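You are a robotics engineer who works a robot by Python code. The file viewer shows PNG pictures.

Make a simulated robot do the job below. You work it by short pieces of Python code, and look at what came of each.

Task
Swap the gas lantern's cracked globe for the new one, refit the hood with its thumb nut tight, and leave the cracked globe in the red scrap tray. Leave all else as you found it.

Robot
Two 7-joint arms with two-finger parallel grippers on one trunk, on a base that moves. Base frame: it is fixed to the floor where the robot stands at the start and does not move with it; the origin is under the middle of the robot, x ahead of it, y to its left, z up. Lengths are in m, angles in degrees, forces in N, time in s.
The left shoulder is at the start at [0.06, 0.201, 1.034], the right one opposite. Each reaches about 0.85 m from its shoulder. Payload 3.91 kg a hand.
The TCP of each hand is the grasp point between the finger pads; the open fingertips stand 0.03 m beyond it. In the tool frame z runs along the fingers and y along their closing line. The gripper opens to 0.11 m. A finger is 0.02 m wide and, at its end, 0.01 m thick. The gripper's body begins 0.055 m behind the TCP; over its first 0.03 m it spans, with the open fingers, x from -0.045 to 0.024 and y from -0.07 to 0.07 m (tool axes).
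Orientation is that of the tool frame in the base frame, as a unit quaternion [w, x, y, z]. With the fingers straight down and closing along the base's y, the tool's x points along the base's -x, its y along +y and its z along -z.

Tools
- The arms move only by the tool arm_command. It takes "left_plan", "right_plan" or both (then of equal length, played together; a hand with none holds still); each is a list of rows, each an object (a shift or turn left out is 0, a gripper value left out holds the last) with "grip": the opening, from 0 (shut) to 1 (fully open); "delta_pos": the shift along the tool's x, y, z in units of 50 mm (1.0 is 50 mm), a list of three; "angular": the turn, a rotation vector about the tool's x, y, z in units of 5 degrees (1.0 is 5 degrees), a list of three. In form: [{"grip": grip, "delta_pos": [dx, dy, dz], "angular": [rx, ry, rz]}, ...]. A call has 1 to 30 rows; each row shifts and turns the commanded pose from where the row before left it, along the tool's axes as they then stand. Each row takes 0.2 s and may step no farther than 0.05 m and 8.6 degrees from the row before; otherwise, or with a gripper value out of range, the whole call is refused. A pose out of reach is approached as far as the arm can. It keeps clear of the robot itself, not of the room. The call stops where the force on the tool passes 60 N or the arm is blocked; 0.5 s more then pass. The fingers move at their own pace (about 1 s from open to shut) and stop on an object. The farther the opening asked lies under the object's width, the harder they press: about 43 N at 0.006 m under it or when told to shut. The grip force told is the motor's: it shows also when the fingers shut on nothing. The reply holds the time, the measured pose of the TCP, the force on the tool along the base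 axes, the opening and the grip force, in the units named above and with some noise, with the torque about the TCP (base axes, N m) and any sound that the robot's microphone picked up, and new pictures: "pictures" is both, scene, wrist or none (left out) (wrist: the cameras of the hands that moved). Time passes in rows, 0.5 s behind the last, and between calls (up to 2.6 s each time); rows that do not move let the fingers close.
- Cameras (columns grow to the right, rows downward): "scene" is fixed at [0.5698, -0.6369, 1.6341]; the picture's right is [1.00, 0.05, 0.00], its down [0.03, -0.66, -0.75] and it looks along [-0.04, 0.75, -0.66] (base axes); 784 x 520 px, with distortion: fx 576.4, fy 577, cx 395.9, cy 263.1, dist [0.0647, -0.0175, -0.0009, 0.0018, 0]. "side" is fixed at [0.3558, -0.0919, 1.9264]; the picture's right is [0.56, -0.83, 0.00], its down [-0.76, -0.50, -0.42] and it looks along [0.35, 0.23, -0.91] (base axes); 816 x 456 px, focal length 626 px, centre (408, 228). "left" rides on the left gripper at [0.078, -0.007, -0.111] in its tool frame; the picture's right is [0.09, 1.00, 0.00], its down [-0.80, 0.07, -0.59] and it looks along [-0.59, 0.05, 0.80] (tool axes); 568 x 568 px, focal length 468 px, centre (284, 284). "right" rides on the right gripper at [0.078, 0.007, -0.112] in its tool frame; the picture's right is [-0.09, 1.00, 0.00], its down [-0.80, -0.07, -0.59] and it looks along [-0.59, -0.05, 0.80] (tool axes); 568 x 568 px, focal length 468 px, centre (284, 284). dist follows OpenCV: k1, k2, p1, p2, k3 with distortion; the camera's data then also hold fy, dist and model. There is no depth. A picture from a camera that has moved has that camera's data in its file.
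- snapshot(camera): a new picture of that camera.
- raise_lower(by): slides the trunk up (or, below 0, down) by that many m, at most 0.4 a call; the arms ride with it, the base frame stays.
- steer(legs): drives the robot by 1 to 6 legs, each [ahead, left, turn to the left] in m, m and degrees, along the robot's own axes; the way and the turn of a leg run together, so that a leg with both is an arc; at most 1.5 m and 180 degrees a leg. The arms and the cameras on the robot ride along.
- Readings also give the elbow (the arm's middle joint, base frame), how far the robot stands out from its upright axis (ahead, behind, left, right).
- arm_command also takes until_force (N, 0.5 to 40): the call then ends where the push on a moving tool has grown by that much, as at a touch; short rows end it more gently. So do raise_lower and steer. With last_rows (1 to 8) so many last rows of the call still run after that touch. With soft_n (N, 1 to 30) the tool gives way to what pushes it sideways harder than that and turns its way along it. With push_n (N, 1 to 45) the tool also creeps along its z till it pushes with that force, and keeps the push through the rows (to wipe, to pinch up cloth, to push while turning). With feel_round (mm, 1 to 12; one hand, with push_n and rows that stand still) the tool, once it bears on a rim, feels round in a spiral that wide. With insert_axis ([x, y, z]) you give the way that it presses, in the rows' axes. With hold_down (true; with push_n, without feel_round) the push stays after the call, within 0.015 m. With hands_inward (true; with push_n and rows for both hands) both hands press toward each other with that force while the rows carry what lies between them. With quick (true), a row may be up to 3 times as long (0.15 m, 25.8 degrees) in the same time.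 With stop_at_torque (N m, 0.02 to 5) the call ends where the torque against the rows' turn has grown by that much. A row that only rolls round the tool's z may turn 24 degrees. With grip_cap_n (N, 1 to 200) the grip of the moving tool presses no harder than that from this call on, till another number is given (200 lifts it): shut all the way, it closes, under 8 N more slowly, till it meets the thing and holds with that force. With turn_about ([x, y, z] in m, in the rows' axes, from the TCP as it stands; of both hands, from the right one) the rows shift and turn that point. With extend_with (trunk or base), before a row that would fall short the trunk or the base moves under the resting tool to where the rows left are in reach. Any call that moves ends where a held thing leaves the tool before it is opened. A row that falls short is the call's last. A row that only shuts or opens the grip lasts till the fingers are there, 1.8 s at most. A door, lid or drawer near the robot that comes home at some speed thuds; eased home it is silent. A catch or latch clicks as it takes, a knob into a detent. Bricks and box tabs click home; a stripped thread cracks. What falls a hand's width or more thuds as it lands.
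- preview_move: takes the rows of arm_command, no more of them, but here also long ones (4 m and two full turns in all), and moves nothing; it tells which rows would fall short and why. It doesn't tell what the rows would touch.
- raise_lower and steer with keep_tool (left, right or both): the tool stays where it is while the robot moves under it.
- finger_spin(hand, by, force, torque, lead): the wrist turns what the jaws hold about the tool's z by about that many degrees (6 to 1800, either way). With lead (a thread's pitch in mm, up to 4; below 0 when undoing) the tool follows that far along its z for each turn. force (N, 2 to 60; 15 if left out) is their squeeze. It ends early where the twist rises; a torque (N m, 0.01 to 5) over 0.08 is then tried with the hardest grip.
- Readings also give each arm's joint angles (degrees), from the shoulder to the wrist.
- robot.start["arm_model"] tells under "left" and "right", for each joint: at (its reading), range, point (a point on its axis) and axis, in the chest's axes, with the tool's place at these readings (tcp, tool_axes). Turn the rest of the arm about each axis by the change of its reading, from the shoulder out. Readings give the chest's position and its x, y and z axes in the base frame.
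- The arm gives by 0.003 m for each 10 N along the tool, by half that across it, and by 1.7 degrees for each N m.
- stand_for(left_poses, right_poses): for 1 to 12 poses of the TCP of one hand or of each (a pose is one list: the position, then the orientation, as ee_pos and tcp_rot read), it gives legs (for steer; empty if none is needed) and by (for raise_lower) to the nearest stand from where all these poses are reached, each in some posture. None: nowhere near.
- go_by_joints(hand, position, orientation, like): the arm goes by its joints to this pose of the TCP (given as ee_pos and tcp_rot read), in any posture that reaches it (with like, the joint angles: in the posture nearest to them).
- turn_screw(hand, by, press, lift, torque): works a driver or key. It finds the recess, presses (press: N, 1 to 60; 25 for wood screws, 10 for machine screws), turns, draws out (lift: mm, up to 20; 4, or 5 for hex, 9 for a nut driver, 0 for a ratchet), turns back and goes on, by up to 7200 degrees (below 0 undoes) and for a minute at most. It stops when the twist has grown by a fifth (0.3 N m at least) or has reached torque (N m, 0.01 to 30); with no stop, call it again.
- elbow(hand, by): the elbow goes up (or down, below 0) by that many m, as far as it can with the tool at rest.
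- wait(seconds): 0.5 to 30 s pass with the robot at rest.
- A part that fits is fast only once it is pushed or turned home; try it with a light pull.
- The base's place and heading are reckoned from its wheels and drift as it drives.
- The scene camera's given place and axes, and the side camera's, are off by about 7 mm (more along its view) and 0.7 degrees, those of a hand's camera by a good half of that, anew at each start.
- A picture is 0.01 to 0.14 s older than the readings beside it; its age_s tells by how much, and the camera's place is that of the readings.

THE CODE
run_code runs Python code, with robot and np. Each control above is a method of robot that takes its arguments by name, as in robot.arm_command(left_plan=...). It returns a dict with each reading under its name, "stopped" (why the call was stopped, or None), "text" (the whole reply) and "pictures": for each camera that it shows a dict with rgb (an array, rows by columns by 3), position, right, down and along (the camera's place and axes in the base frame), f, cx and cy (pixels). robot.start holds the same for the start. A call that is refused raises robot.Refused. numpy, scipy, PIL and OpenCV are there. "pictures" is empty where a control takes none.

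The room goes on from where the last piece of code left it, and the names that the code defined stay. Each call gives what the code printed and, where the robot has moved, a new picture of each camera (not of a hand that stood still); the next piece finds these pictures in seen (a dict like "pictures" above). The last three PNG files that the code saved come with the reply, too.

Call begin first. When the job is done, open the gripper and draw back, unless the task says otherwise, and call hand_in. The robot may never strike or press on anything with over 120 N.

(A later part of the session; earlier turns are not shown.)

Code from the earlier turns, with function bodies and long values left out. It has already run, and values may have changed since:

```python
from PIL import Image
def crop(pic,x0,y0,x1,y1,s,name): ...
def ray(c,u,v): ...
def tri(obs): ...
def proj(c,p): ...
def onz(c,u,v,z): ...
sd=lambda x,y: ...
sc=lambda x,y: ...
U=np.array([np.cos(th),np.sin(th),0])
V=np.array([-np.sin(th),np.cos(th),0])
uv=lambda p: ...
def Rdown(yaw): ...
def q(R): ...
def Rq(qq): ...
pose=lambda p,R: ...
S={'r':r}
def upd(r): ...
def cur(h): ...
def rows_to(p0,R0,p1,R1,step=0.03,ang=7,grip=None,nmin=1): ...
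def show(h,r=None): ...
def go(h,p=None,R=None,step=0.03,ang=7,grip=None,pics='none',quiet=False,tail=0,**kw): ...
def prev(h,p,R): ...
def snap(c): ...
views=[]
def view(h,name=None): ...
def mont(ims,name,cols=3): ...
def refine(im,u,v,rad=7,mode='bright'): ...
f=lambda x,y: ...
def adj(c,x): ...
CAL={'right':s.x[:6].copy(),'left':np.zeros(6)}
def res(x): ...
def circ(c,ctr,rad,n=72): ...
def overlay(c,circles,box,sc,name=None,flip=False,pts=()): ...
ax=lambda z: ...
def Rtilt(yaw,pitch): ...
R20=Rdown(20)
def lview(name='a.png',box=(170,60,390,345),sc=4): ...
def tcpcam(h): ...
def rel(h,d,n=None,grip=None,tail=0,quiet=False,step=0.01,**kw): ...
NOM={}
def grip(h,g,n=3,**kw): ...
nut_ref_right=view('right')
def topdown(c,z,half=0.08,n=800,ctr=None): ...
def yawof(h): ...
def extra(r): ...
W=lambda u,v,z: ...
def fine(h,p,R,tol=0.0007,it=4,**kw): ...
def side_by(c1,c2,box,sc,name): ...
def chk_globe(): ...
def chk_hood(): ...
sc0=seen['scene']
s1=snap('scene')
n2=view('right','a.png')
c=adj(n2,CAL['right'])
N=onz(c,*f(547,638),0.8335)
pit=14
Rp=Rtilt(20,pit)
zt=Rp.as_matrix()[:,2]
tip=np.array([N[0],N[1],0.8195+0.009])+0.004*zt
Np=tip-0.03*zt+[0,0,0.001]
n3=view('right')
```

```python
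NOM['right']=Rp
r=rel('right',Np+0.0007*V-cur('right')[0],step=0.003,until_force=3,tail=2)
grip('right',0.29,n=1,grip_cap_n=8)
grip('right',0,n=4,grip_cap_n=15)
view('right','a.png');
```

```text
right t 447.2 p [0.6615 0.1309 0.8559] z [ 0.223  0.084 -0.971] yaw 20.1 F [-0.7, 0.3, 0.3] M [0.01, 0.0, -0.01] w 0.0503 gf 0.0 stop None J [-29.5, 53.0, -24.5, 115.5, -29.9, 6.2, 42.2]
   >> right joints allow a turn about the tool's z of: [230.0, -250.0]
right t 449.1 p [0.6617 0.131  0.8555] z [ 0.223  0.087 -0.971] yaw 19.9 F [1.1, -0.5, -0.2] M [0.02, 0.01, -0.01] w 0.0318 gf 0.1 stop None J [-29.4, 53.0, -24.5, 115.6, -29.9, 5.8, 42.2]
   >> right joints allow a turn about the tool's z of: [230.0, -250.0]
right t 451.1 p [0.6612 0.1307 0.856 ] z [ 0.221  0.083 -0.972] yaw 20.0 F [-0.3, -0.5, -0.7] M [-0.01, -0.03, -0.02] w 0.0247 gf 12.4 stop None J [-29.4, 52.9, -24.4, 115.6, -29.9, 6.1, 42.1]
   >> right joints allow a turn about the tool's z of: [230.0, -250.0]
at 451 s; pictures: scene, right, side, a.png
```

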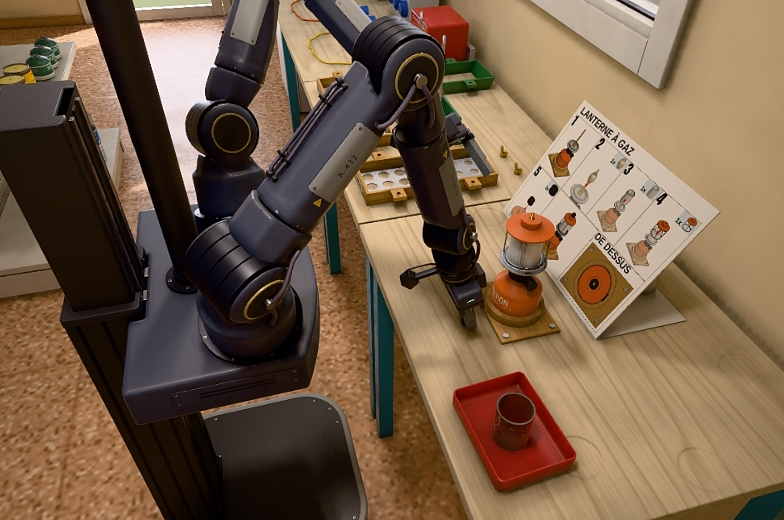

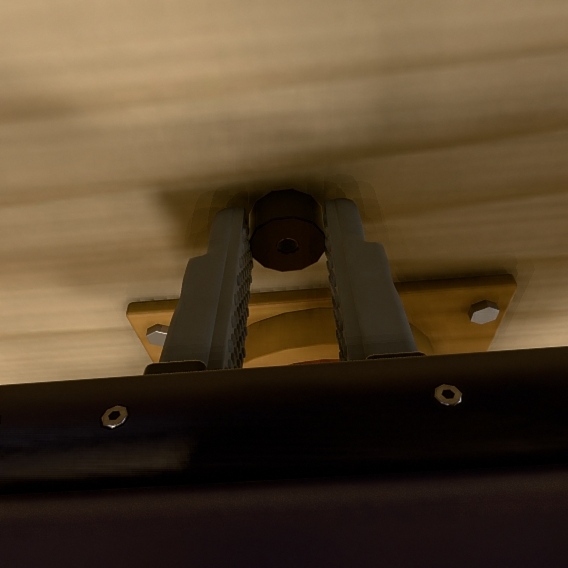

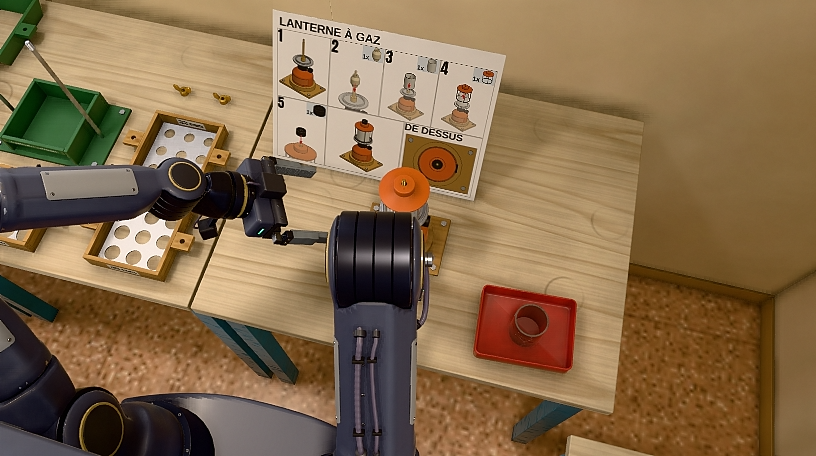

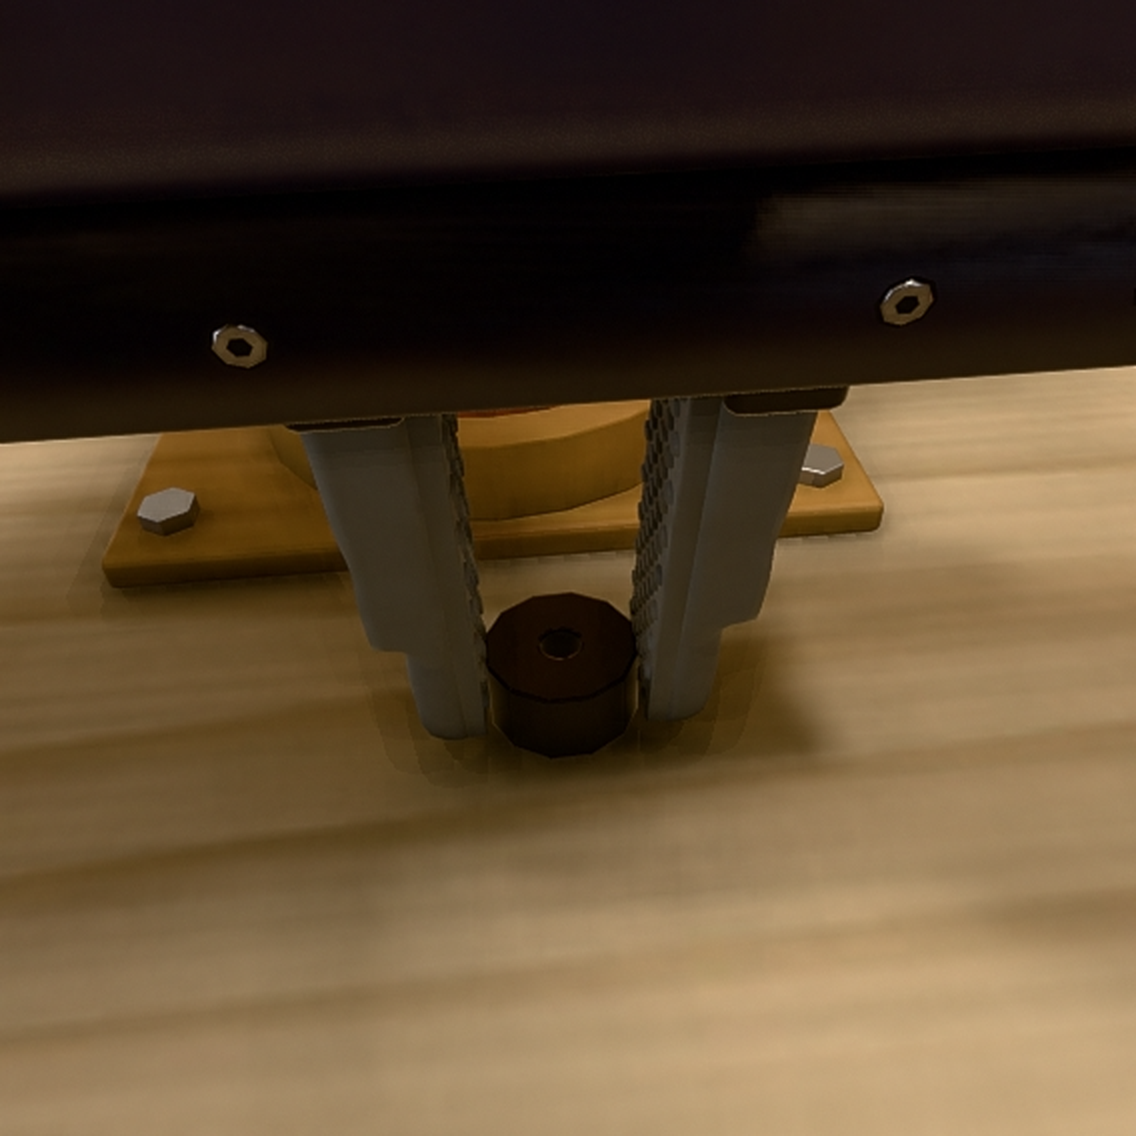

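```python
rel('right',[0,0,0.015],step=0.004,quiet=True)
d=W(0.633,-0.165,0)-np.array([N[0],N[1],0])
rel('right',d,step=0.01,until_force=4,tail=1)
r=rel('right',[0,0,-0.021],step=0.001,until_force=2.5)
assert r['stopped']
grip('right',0.45,n=2)
c=adj(view('right'),CAL['right']);N2=onz(c,*f(560,643),0.8335);print(uv(N2))
rel('right',[0,0,0.012],step=0.004,quiet=True)
NOM['right']=R20
go('right',[N2[0],N2[1],0.866],R20,ang=3,tail=2,quiet=True)
fine('right',[N2[0],N2[1],0.866],R20,tol=0.001,it=2)
rel('right',[0,0,0.8522-cur('right')[0][2]],step=0.002,until_force=3,tail=2)
upd(robot.wait(seconds=0.6));show('right')
n1=view('right');side_by(n1,nut_ref_right,(225,165,350,305),5,'a.png')
```

```text
right t 456.2 p [0.6443 0.0565 0.8688] z [ 0.222  0.087 -0.971] yaw 20.0 F [0.7, -0.5, 0.3] M [0.01, 0.01, 0.0] w 0.0247 gf 12.5 stop None J [-25.0, 45.2, -29.5, 126.1, -33.9, -0.1, 36.5]
   >> right joints allow a turn about the tool's z of: [330.0, -330.0]
right t 460.2 p [0.6434 0.0579 0.855 ] z [ 0.222  0.087 -0.971] yaw 20.0 F [0.5, 0.9, 1.2] M [0.03, -0.09, 0.02] w 0.0247 gf 12.1 stop stopped in row 17 (right hand): the force on the tool changed by as much as was asked; the commanded pose now lies on the row's line, as far along as the tool got J [-24.8, 48.6, -30.2, 125.5, -33.3, -3.0, 36.6]
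   >> right joints allow a turn about the tool's z of: [260.0, -270.0]
   >> stopped in row 17 (right hand): the force on the tool changed by as much as was asked; the commanded pose now lies on the row's line, as far along as the tool got
right t 461.3 p [0.6439 0.0575 0.8548] z [ 0.221  0.083 -0.972] yaw 20.0 F [0.5, 0.1, -0.2] M [0.01, -0.01, -0.02] w 0.0498 gf 0.0 stop None J [-24.6, 48.6, -30.1, 125.4, -33.3, -2.8, 36.5]
   >> right joints allow a turn about the tool's z of: [260.0, -270.0]
[ 0.6333 -0.163   0.8335]
right t 464.3 p [0.6518 0.0592 0.8657] z [ 0.005  0.005 -1.   ] yaw 20.0 F [0.0, 0.5, 0.5] M [0.0, 0.0, -0.03] w 0.0498 gf 0.1 stop None J [-9.7, 44.2, -11.9, 115.0, -29.6, 24.2, 27.7]
right t 466.3 p [0.6501 0.0584 0.8527] z [ 0.005  0.005 -1.   ] yaw 20.0 F [0.6, 0.2, 0.6] M [-0.01, 0.01, -0.01] w 0.0498 gf 0.1 stop None J [-9.6, 46.4, -12.6, 114.7, -30.0, 22.2, 28.2]
   >> right joints allow a turn about the tool's z of: [230.0, -230.0]
right t 466.9 p [0.6502 0.0584 0.8529] z [ 0.005  0.005 -1.   ] yaw 20.0 F [-0.5, -0.2, -0.8] M [0.0, -0.02, 0.02] w 0.0498 gf 0.1 stop None J [-9.6, 46.4, -12.6, 114.7, -30.0, 22.2, 28.2]
at 467 s; pictures: scene, right, side, a.png
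```

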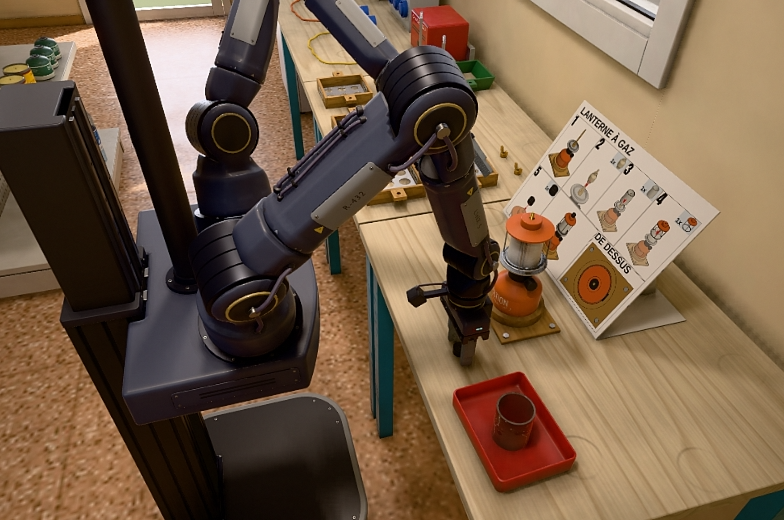

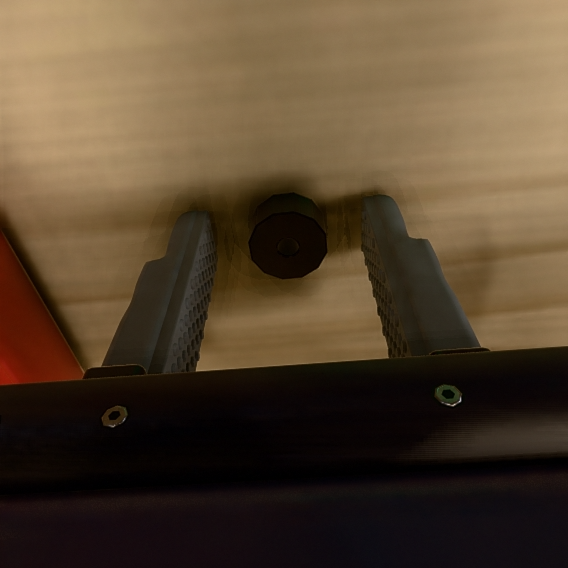

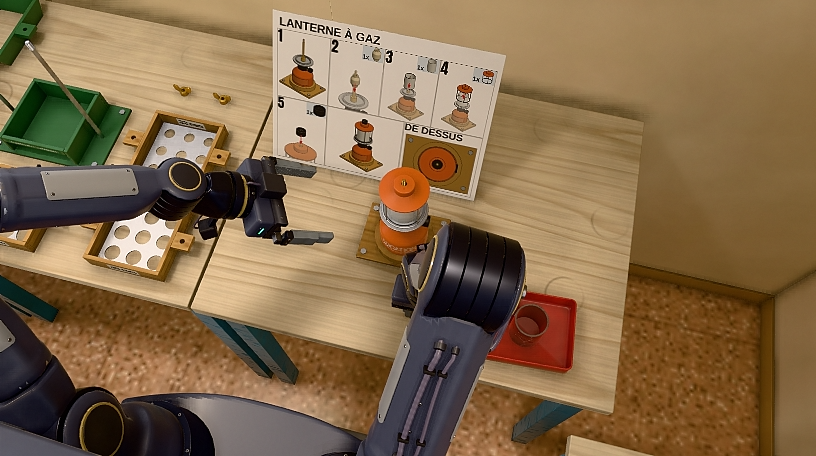

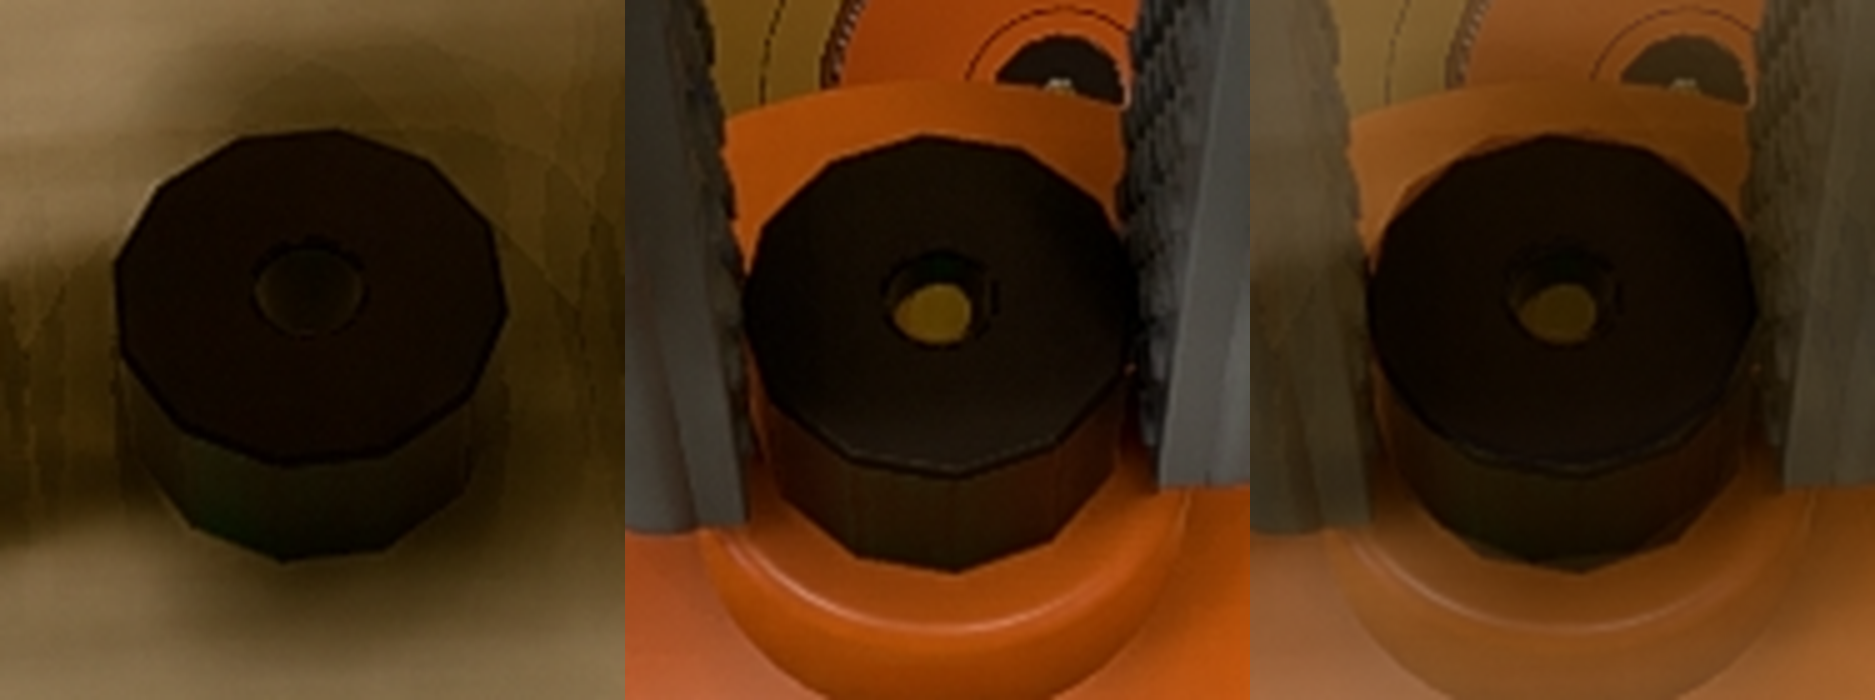

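```python
grip('right',0.29,n=1,grip_cap_n=8)
grip('right',0,n=3,grip_cap_n=8)
grip('right',0,n=3,grip_cap_n=30)
rel('right',[0,0,0.03],step=0.005,quiet=True)
go('right',W(0.62,-0.165,1.125),R20,step=0.02,quiet=True)
go('right',ax(1.125),R20,step=0.015,quiet=True,tail=2)
fine('right',ax(1.105),R20,tol=0.0008,it=3)
rel('right',[0,0,1.0915-cur('right')[0][2]],step=0.002,until_force=2.5,tail=2)
upd(robot.wait(seconds=0.6));print(tcpcam('right'))
def chk_nut():
    cl=view('left');cr=view('right')
    Image.fromarray(cl['rgb']).crop((225,240,315,325)).resize((1080,1020),Image.LANCZOS).rotate(180).save('a.png')
    im=np.array(Image.fromarray(cr['rgb']).crop((215,140,360,305)).resize((870,990),Image.LANCZOS).rotate(180))
    Image.fromarray((255*(im/255.)**0.6).astype(np.uint8)).save('b.png')
chk_nut()
```

```text
right t 468.7 p [0.6515 0.0586 0.8532] z [-0.     0.002 -1.   ] yaw 20.0 F [0.1, 0.7, 1.0] M [0.02, 0.0, -0.02] w 0.0318 gf 0.0 stop None J [-9.5, 46.5, -12.4, 114.4, -29.8, 22.7, 28.1]
   >> right joints allow a turn about the tool's z of: [230.0, -230.0]
right t 470.3 p [0.6518 0.0585 0.8533] z [ 0.  0. -1.] yaw 20.0 F [-0.3, -0.2, 1.4] M [-0.02, 0.06, 0.01] w 0.0248 gf 7.7 stop None J [-9.6, 46.5, -12.4, 114.4, -29.8, 22.7, 28.1]
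   >> right joints allow a turn about the tool's z of: [230.0, -230.0]
right t 471.4 p [0.6517 0.0584 0.8533] z [ 0.  0. -1.] yaw 20.0 F [-0.6, -0.3, 2.0] M [-0.03, -0.01, -0.01] w 0.0244 gf 23.2 stop None J [-9.5, 46.5, -12.4, 114.3, -29.7, 22.8, 28.0]
   >> right joints allow a turn about the tool's z of: [230.0, -230.0]
right t 482.4 p [0.7597 0.1758 1.1045] z [ 0.001 -0.004 -1.   ] yaw 20.0 F [0.4, 0.4, -0.8] M [-0.01, 0.01, -0.05] w 0.0244 gf 24.1 stop None J [-19.0, 40.0, -2.7, 69.7, -18.1, 77.0, 21.3]
   >> right joints allow a turn about the tool's z of: [190.0, -210.0]
right t 484.4 p [0.7581 0.1749 1.0901] z [ 0.001 -0.004 -1.   ] yaw 20.0 F [0.5, -0.2, -0.6] M [0.0, 0.0, -0.04] w 0.0244 gf 23.5 stop None J [-18.6, 40.6, -2.8, 71.2, -18.2, 74.8, 21.5]
   >> right joints allow a turn about the tool's z of: [190.0, -210.0]
[0.7588 0.1758 1.0884]
at 485 s; pictures: scene, right, side, a.png, b.png
```

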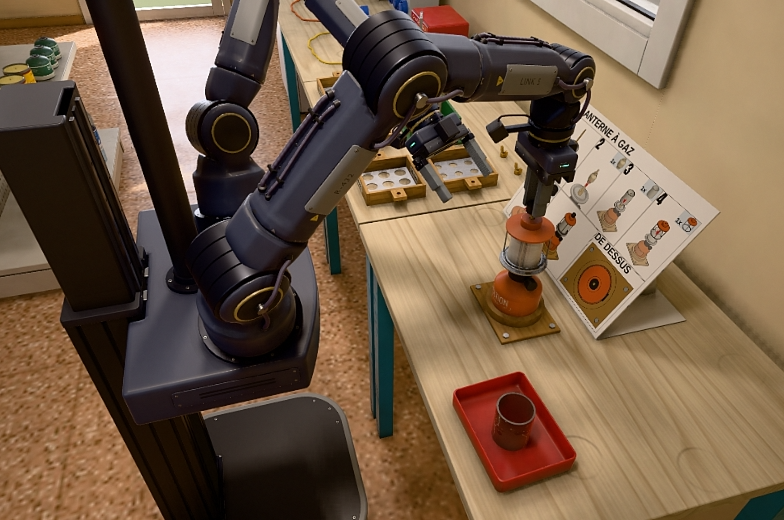

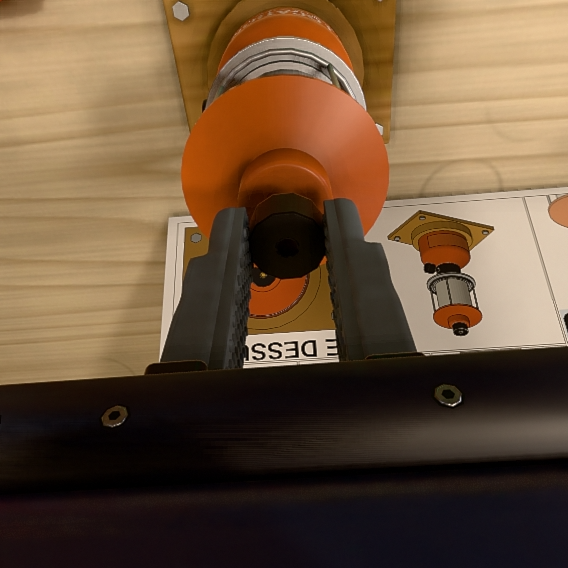

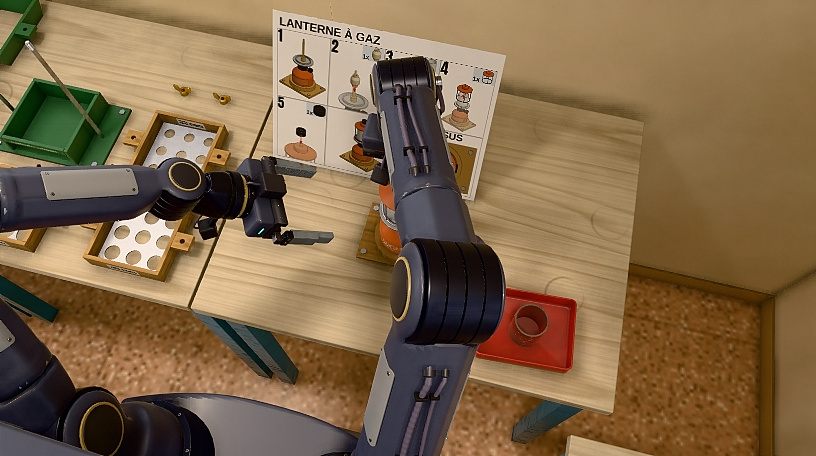

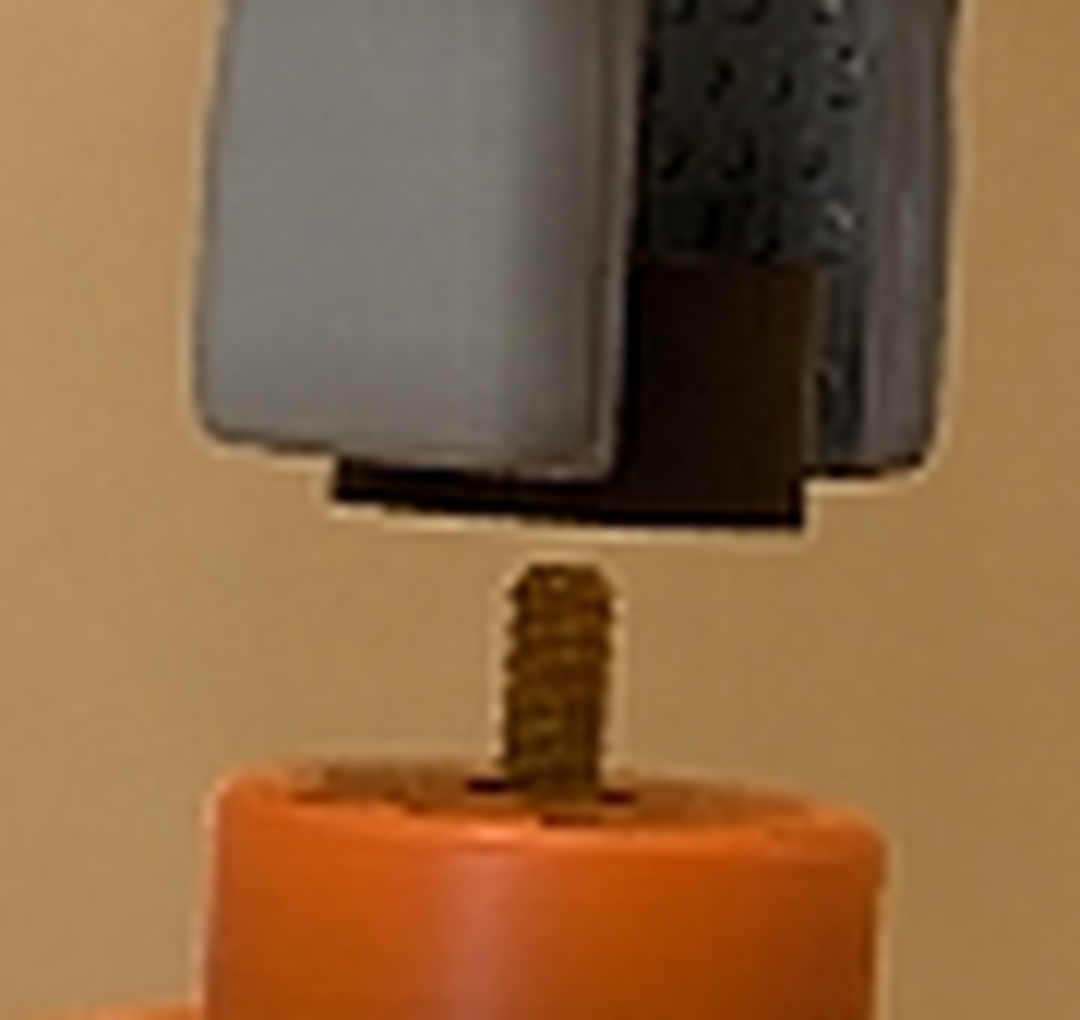

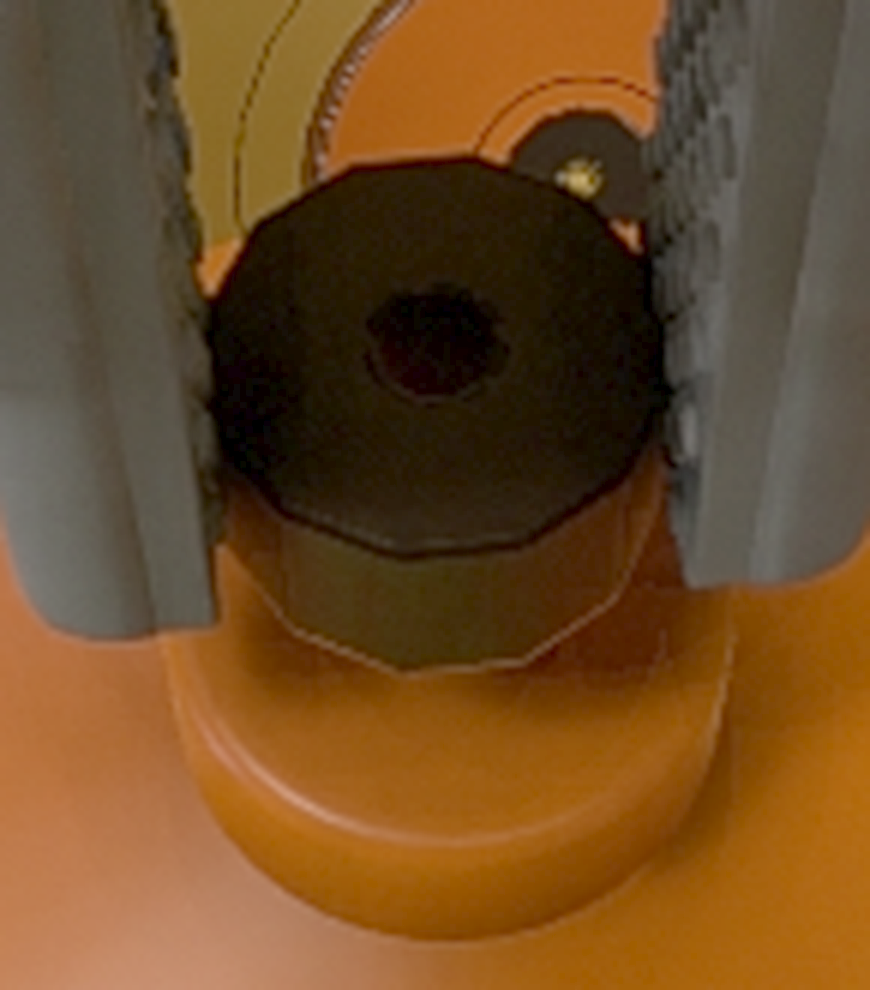

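```python
r=rel('right',[0,0,-0.014],step=0.0005,until_force=3)
upd(robot.wait(seconds=0.6));print(tcpcam('right'),S['r']['right_mean force'])
chk_nut()
```

```text
right t 490.4 p [0.7586 0.1752 1.0783] z [-0.003 -0.005 -1.   ] yaw 20.0 F [-3.1, -0.9, 0.9] M [0.03, 0.06, 0.01] w 0.0244 gf 23.9 stop stopped in row 25 (right hand): the force on the tool changed by as much as was asked; the commanded pose now lies on the row's line, as far along as the tool got J [-18.2, 41.3, -2.9, 72.0, -18.2, 73.4, 21.5]
   >> right joints allow a turn about the tool's z of: [190.0, -210.0]
   >> stopped in row 25 (right hand): the force on the tool changed by as much as was asked; the commanded pose now lies on the row's line, as far along as the tool got
[0.7601 0.1742 1.0767] [-2.98, -0.74, 0.52]
at 491 s; pictures: scene, right, side, a.png, b.png
```

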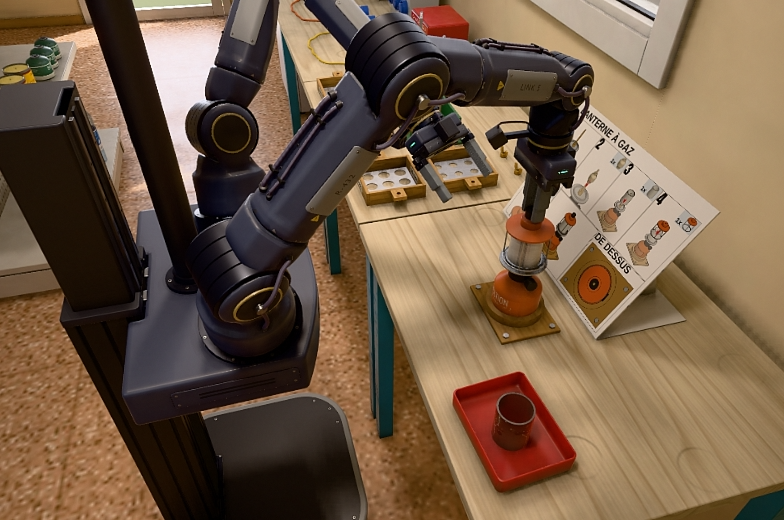

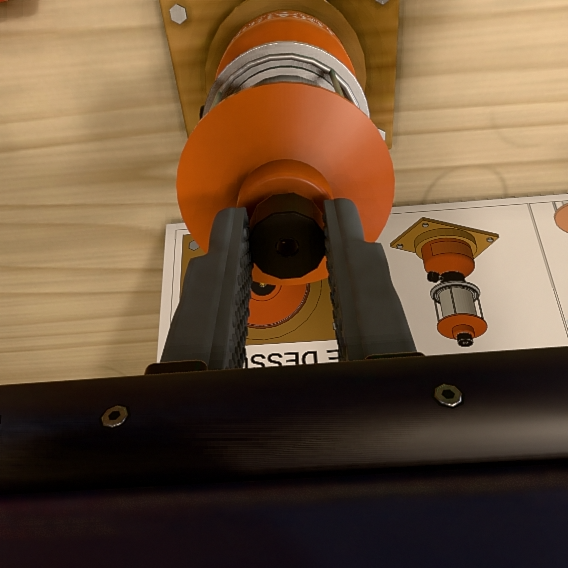

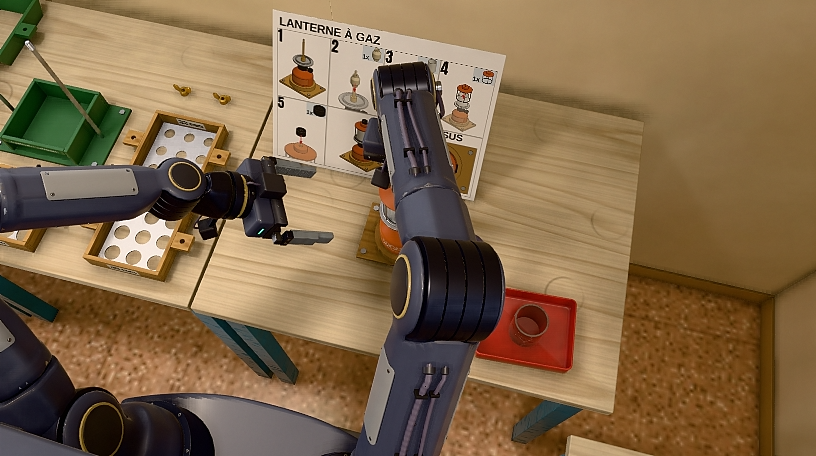

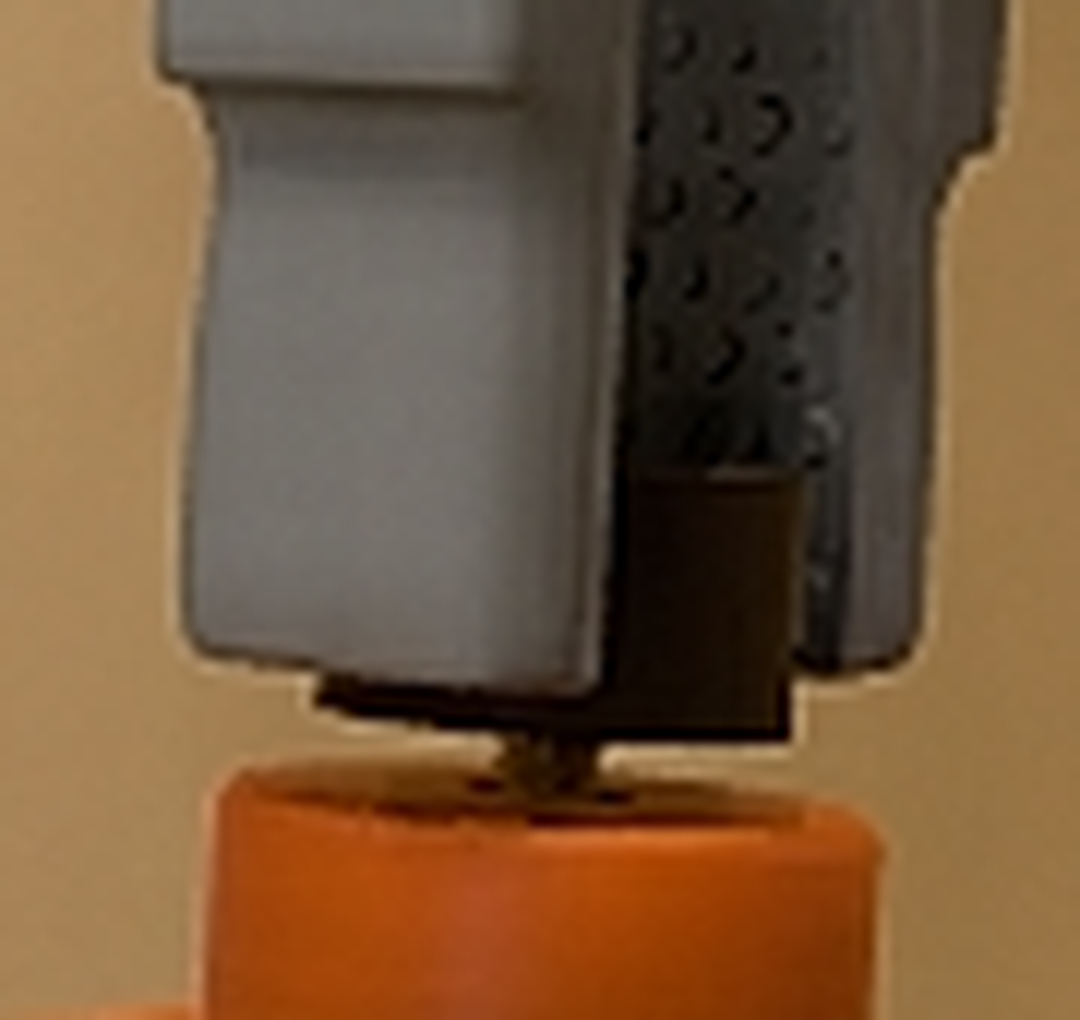

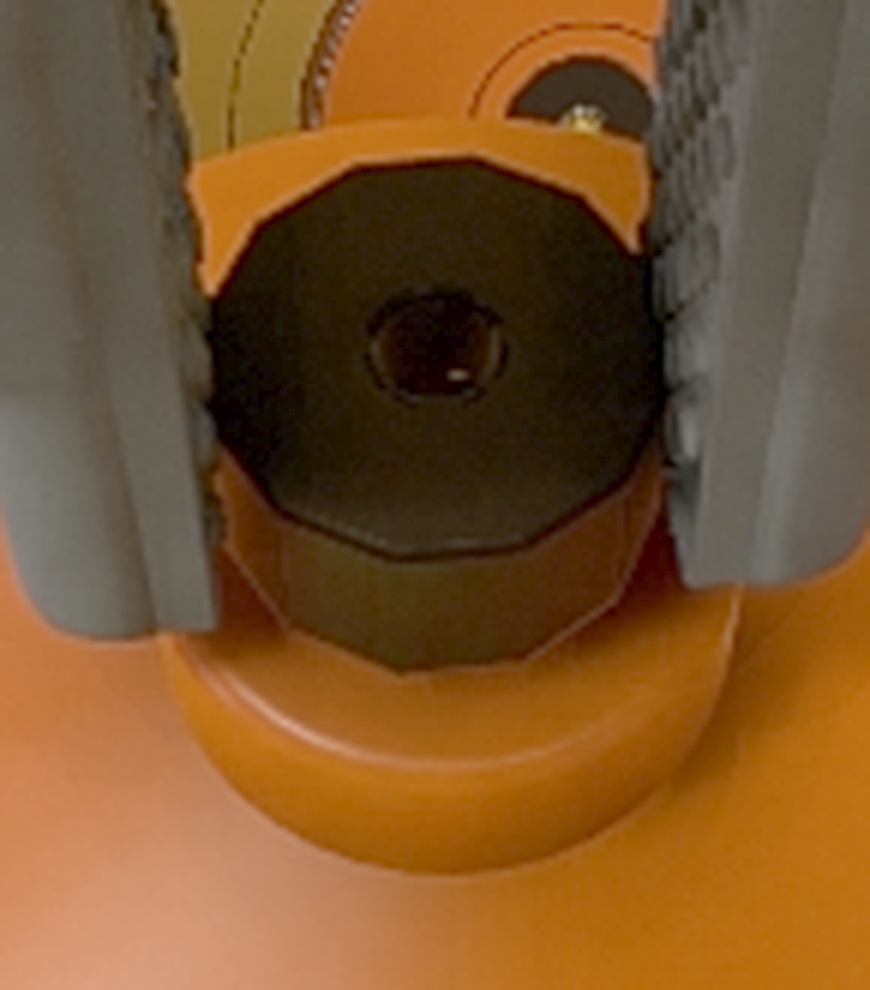

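```python
rel('right',-0.0005*U+[0,0,-0.0005],n=1,tail=3)
for k in range(5):
    rows=[{'angular':[0,0,1.2],'delta_pos':[0,0,0.001*6/360/0.05]}]*5+[{},{}]
    r=upd(robot.arm_command(right_plan=rows,pictures='none',stop_at_torque=0.25))
    print(yawof('right'),r['right_ee_pos'],r.get('right_mean force'),r['right_moment'],r['right_grip_width'],r['stopped'],extra(r))
    if r['stopped']:break
chk_nut()
```

```text
right t 491.9 p [0.7586 0.1752 1.0783] z [-0.003 -0.005 -1.   ] yaw 20.0 F [-0.3, 0.1, 1.7] M [-0.02, 0.03, 0.02] w 0.0244 gf 23.1 stop None J [-18.2, 41.2, -2.9, 72.3, -18.2, 73.2, 21.5]
   >> right joints allow a turn about the tool's z of: [190.0, -210.0]
-10.2 [0.7586, 0.1754, 1.0782] [-2.84, -0.07, 2.02] [0.02, 0.02, 0.03] 0.0243 None []
-40.0 [0.7586, 0.1755, 1.078] [-0.1, 0.75, 1.87] [0.06, -0.02, 0.05] 0.0238 None []
-70.0 [0.7588, 0.1756, 1.0779] [0.66, 1.25, 1.97] [0.01, -0.03, 0.01] 0.0238 None []
-100.2 [0.7589, 0.1756, 1.0778] [3.63, 1.88, -0.27] [0.05, 0.03, 0.03] 0.0238 None []
-130.2 [0.759, 0.1754, 1.0778] [3.26, 2.07, 1.88] [0.07, -0.03, 0.04] 0.0238 None []
at 499 s; pictures: scene, right, side, a.png, b.png
```

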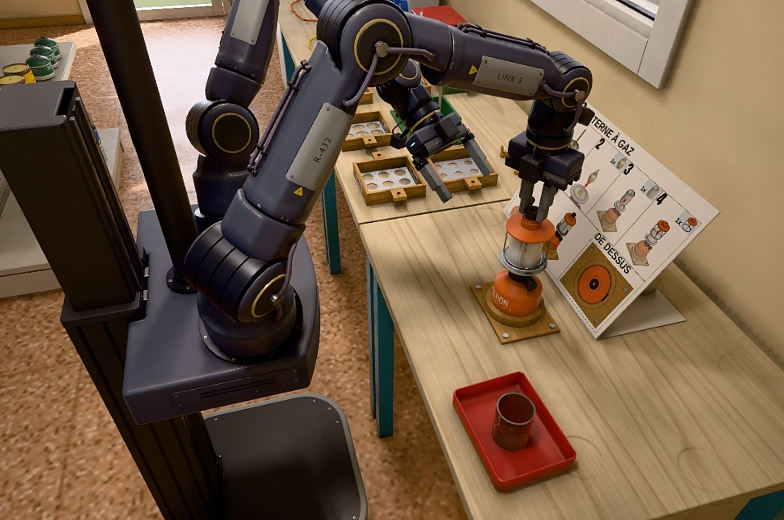

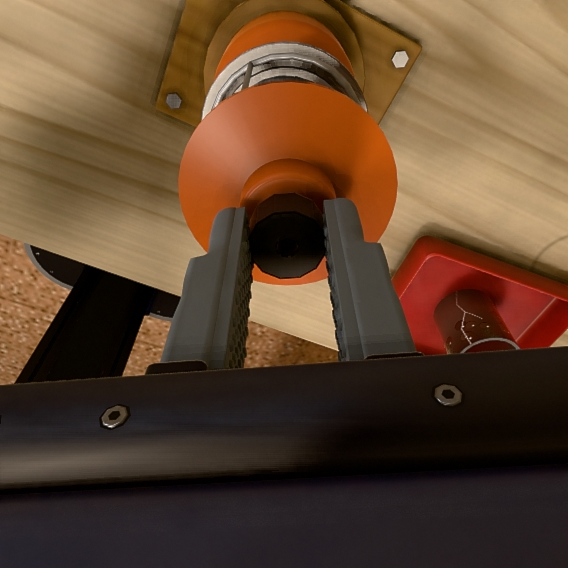

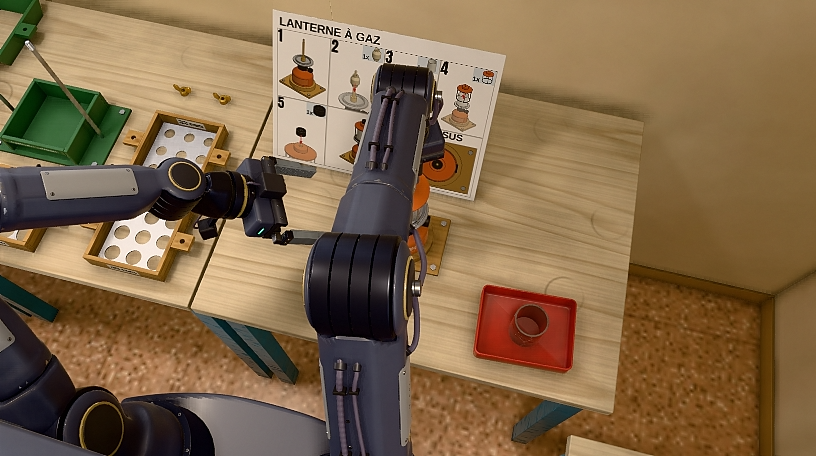

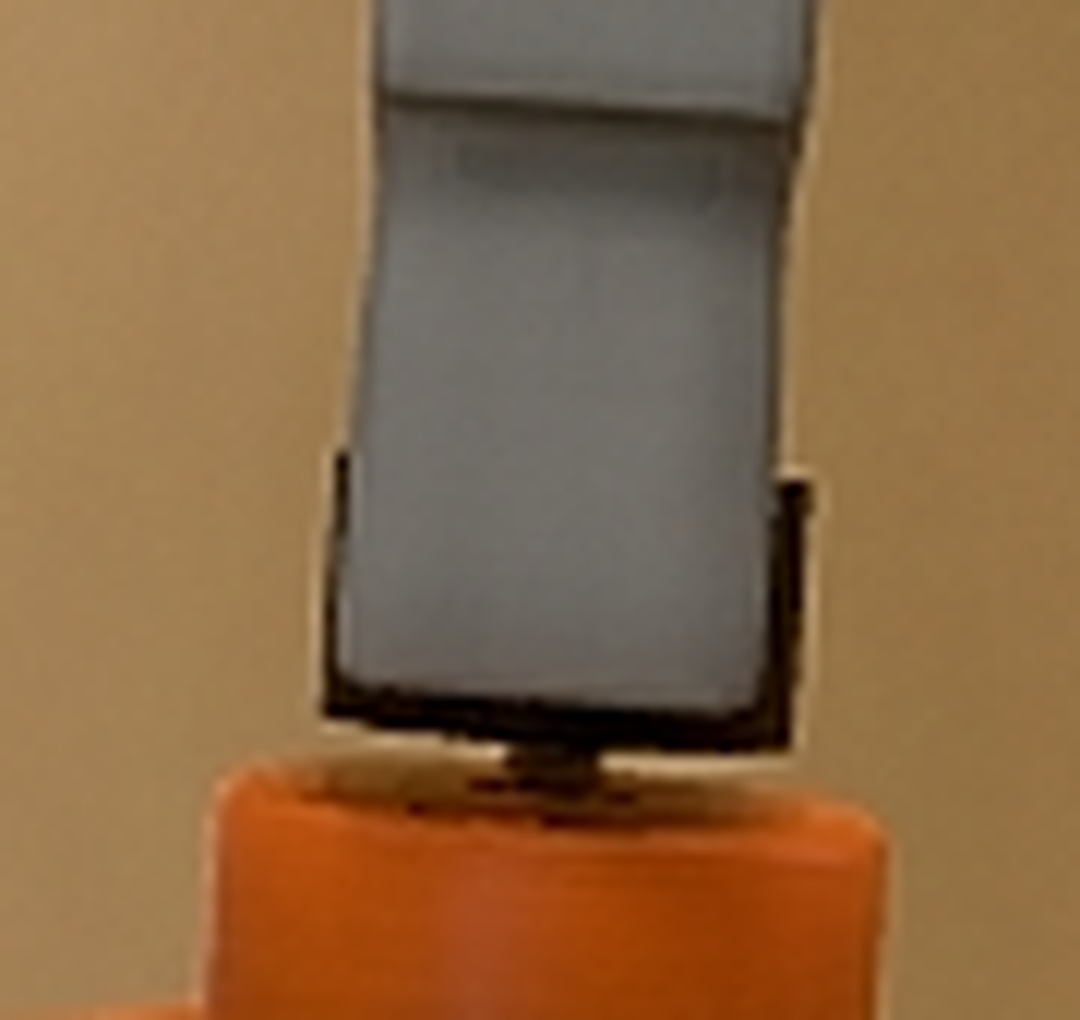

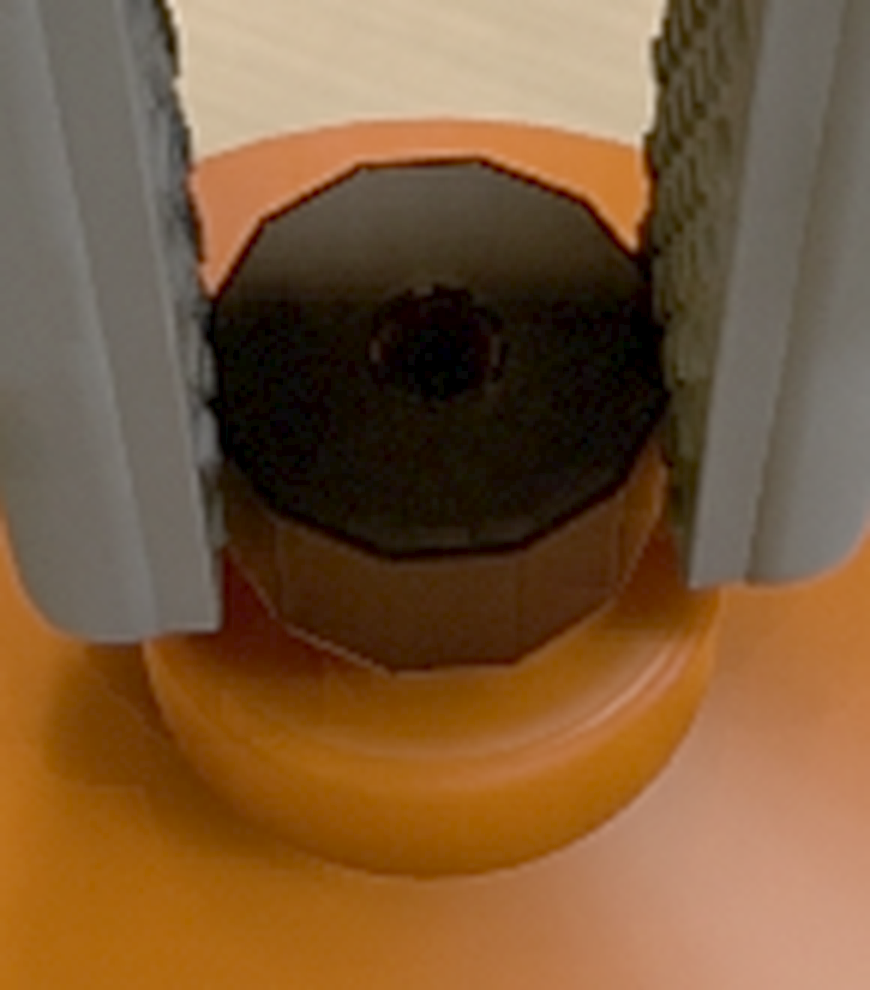

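```python
grip('right',0.34,n=1)
def roll(deg,step=8):
    n=int(np.ceil(abs(deg)/step));rows=[{'angular':[0,0,deg/n/5]}]*n
    while rows:
        r=upd(robot.arm_command(right_plan=rows[:30],pictures='none'));rows=rows[30:]
        if r['stopped']:print(r['stopped']);break
roll(-180);rel('right',[0.0003,0.0002,0],n=1,tail=2)
r=upd(robot.finger_spin(hand='right',by=720,force=15,lead=1.0));show('right')
chk_nut()
```

```text
right t 501.2 p [0.7591 0.1751 1.0781] z [ 0.004  0.006 -1.   ] yaw -130.4 F [0.7, 0.2, -0.3] M [-0.01, -0.01, -0.02] w 0.038 gf 0.0 stop None J [-37.1, 45.7, -37.1, 72.7, 6.2, 70.9, 156.1]
   >> right joints allow a turn about the tool's z of: [40.0, -360.0]
right t 506.9 p [0.7576 0.1767 1.0795] z [ 0.001 -0.002 -1.   ] yaw 50.2 F [0.3, 0.1, -0.1] M [0.0, -0.02, 0.04] w 0.038 gf 0.1 stop None J [-15.4, 41.1, 2.1, 72.6, -21.6, 73.6, -6.2]
   >> right joints allow a turn about the tool's z of: [220.0, -180.0]
right t 547.7 p [0.7594 0.1747 1.076 ] z [-0.01   0.002 -1.   ] yaw -130.3 F [0.7, -0.4, 0.1] M [0.03, 0.0, 0.0] w 0.0376 gf 0.0 stop None J [-38.2, 47.1, -40.1, 72.3, 9.2, 71.6, 154.1]
   >> fingers rolled: 720.0
   >> strokes: 5
at 548 s; pictures: scene, right, side, a.png, b.png
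```

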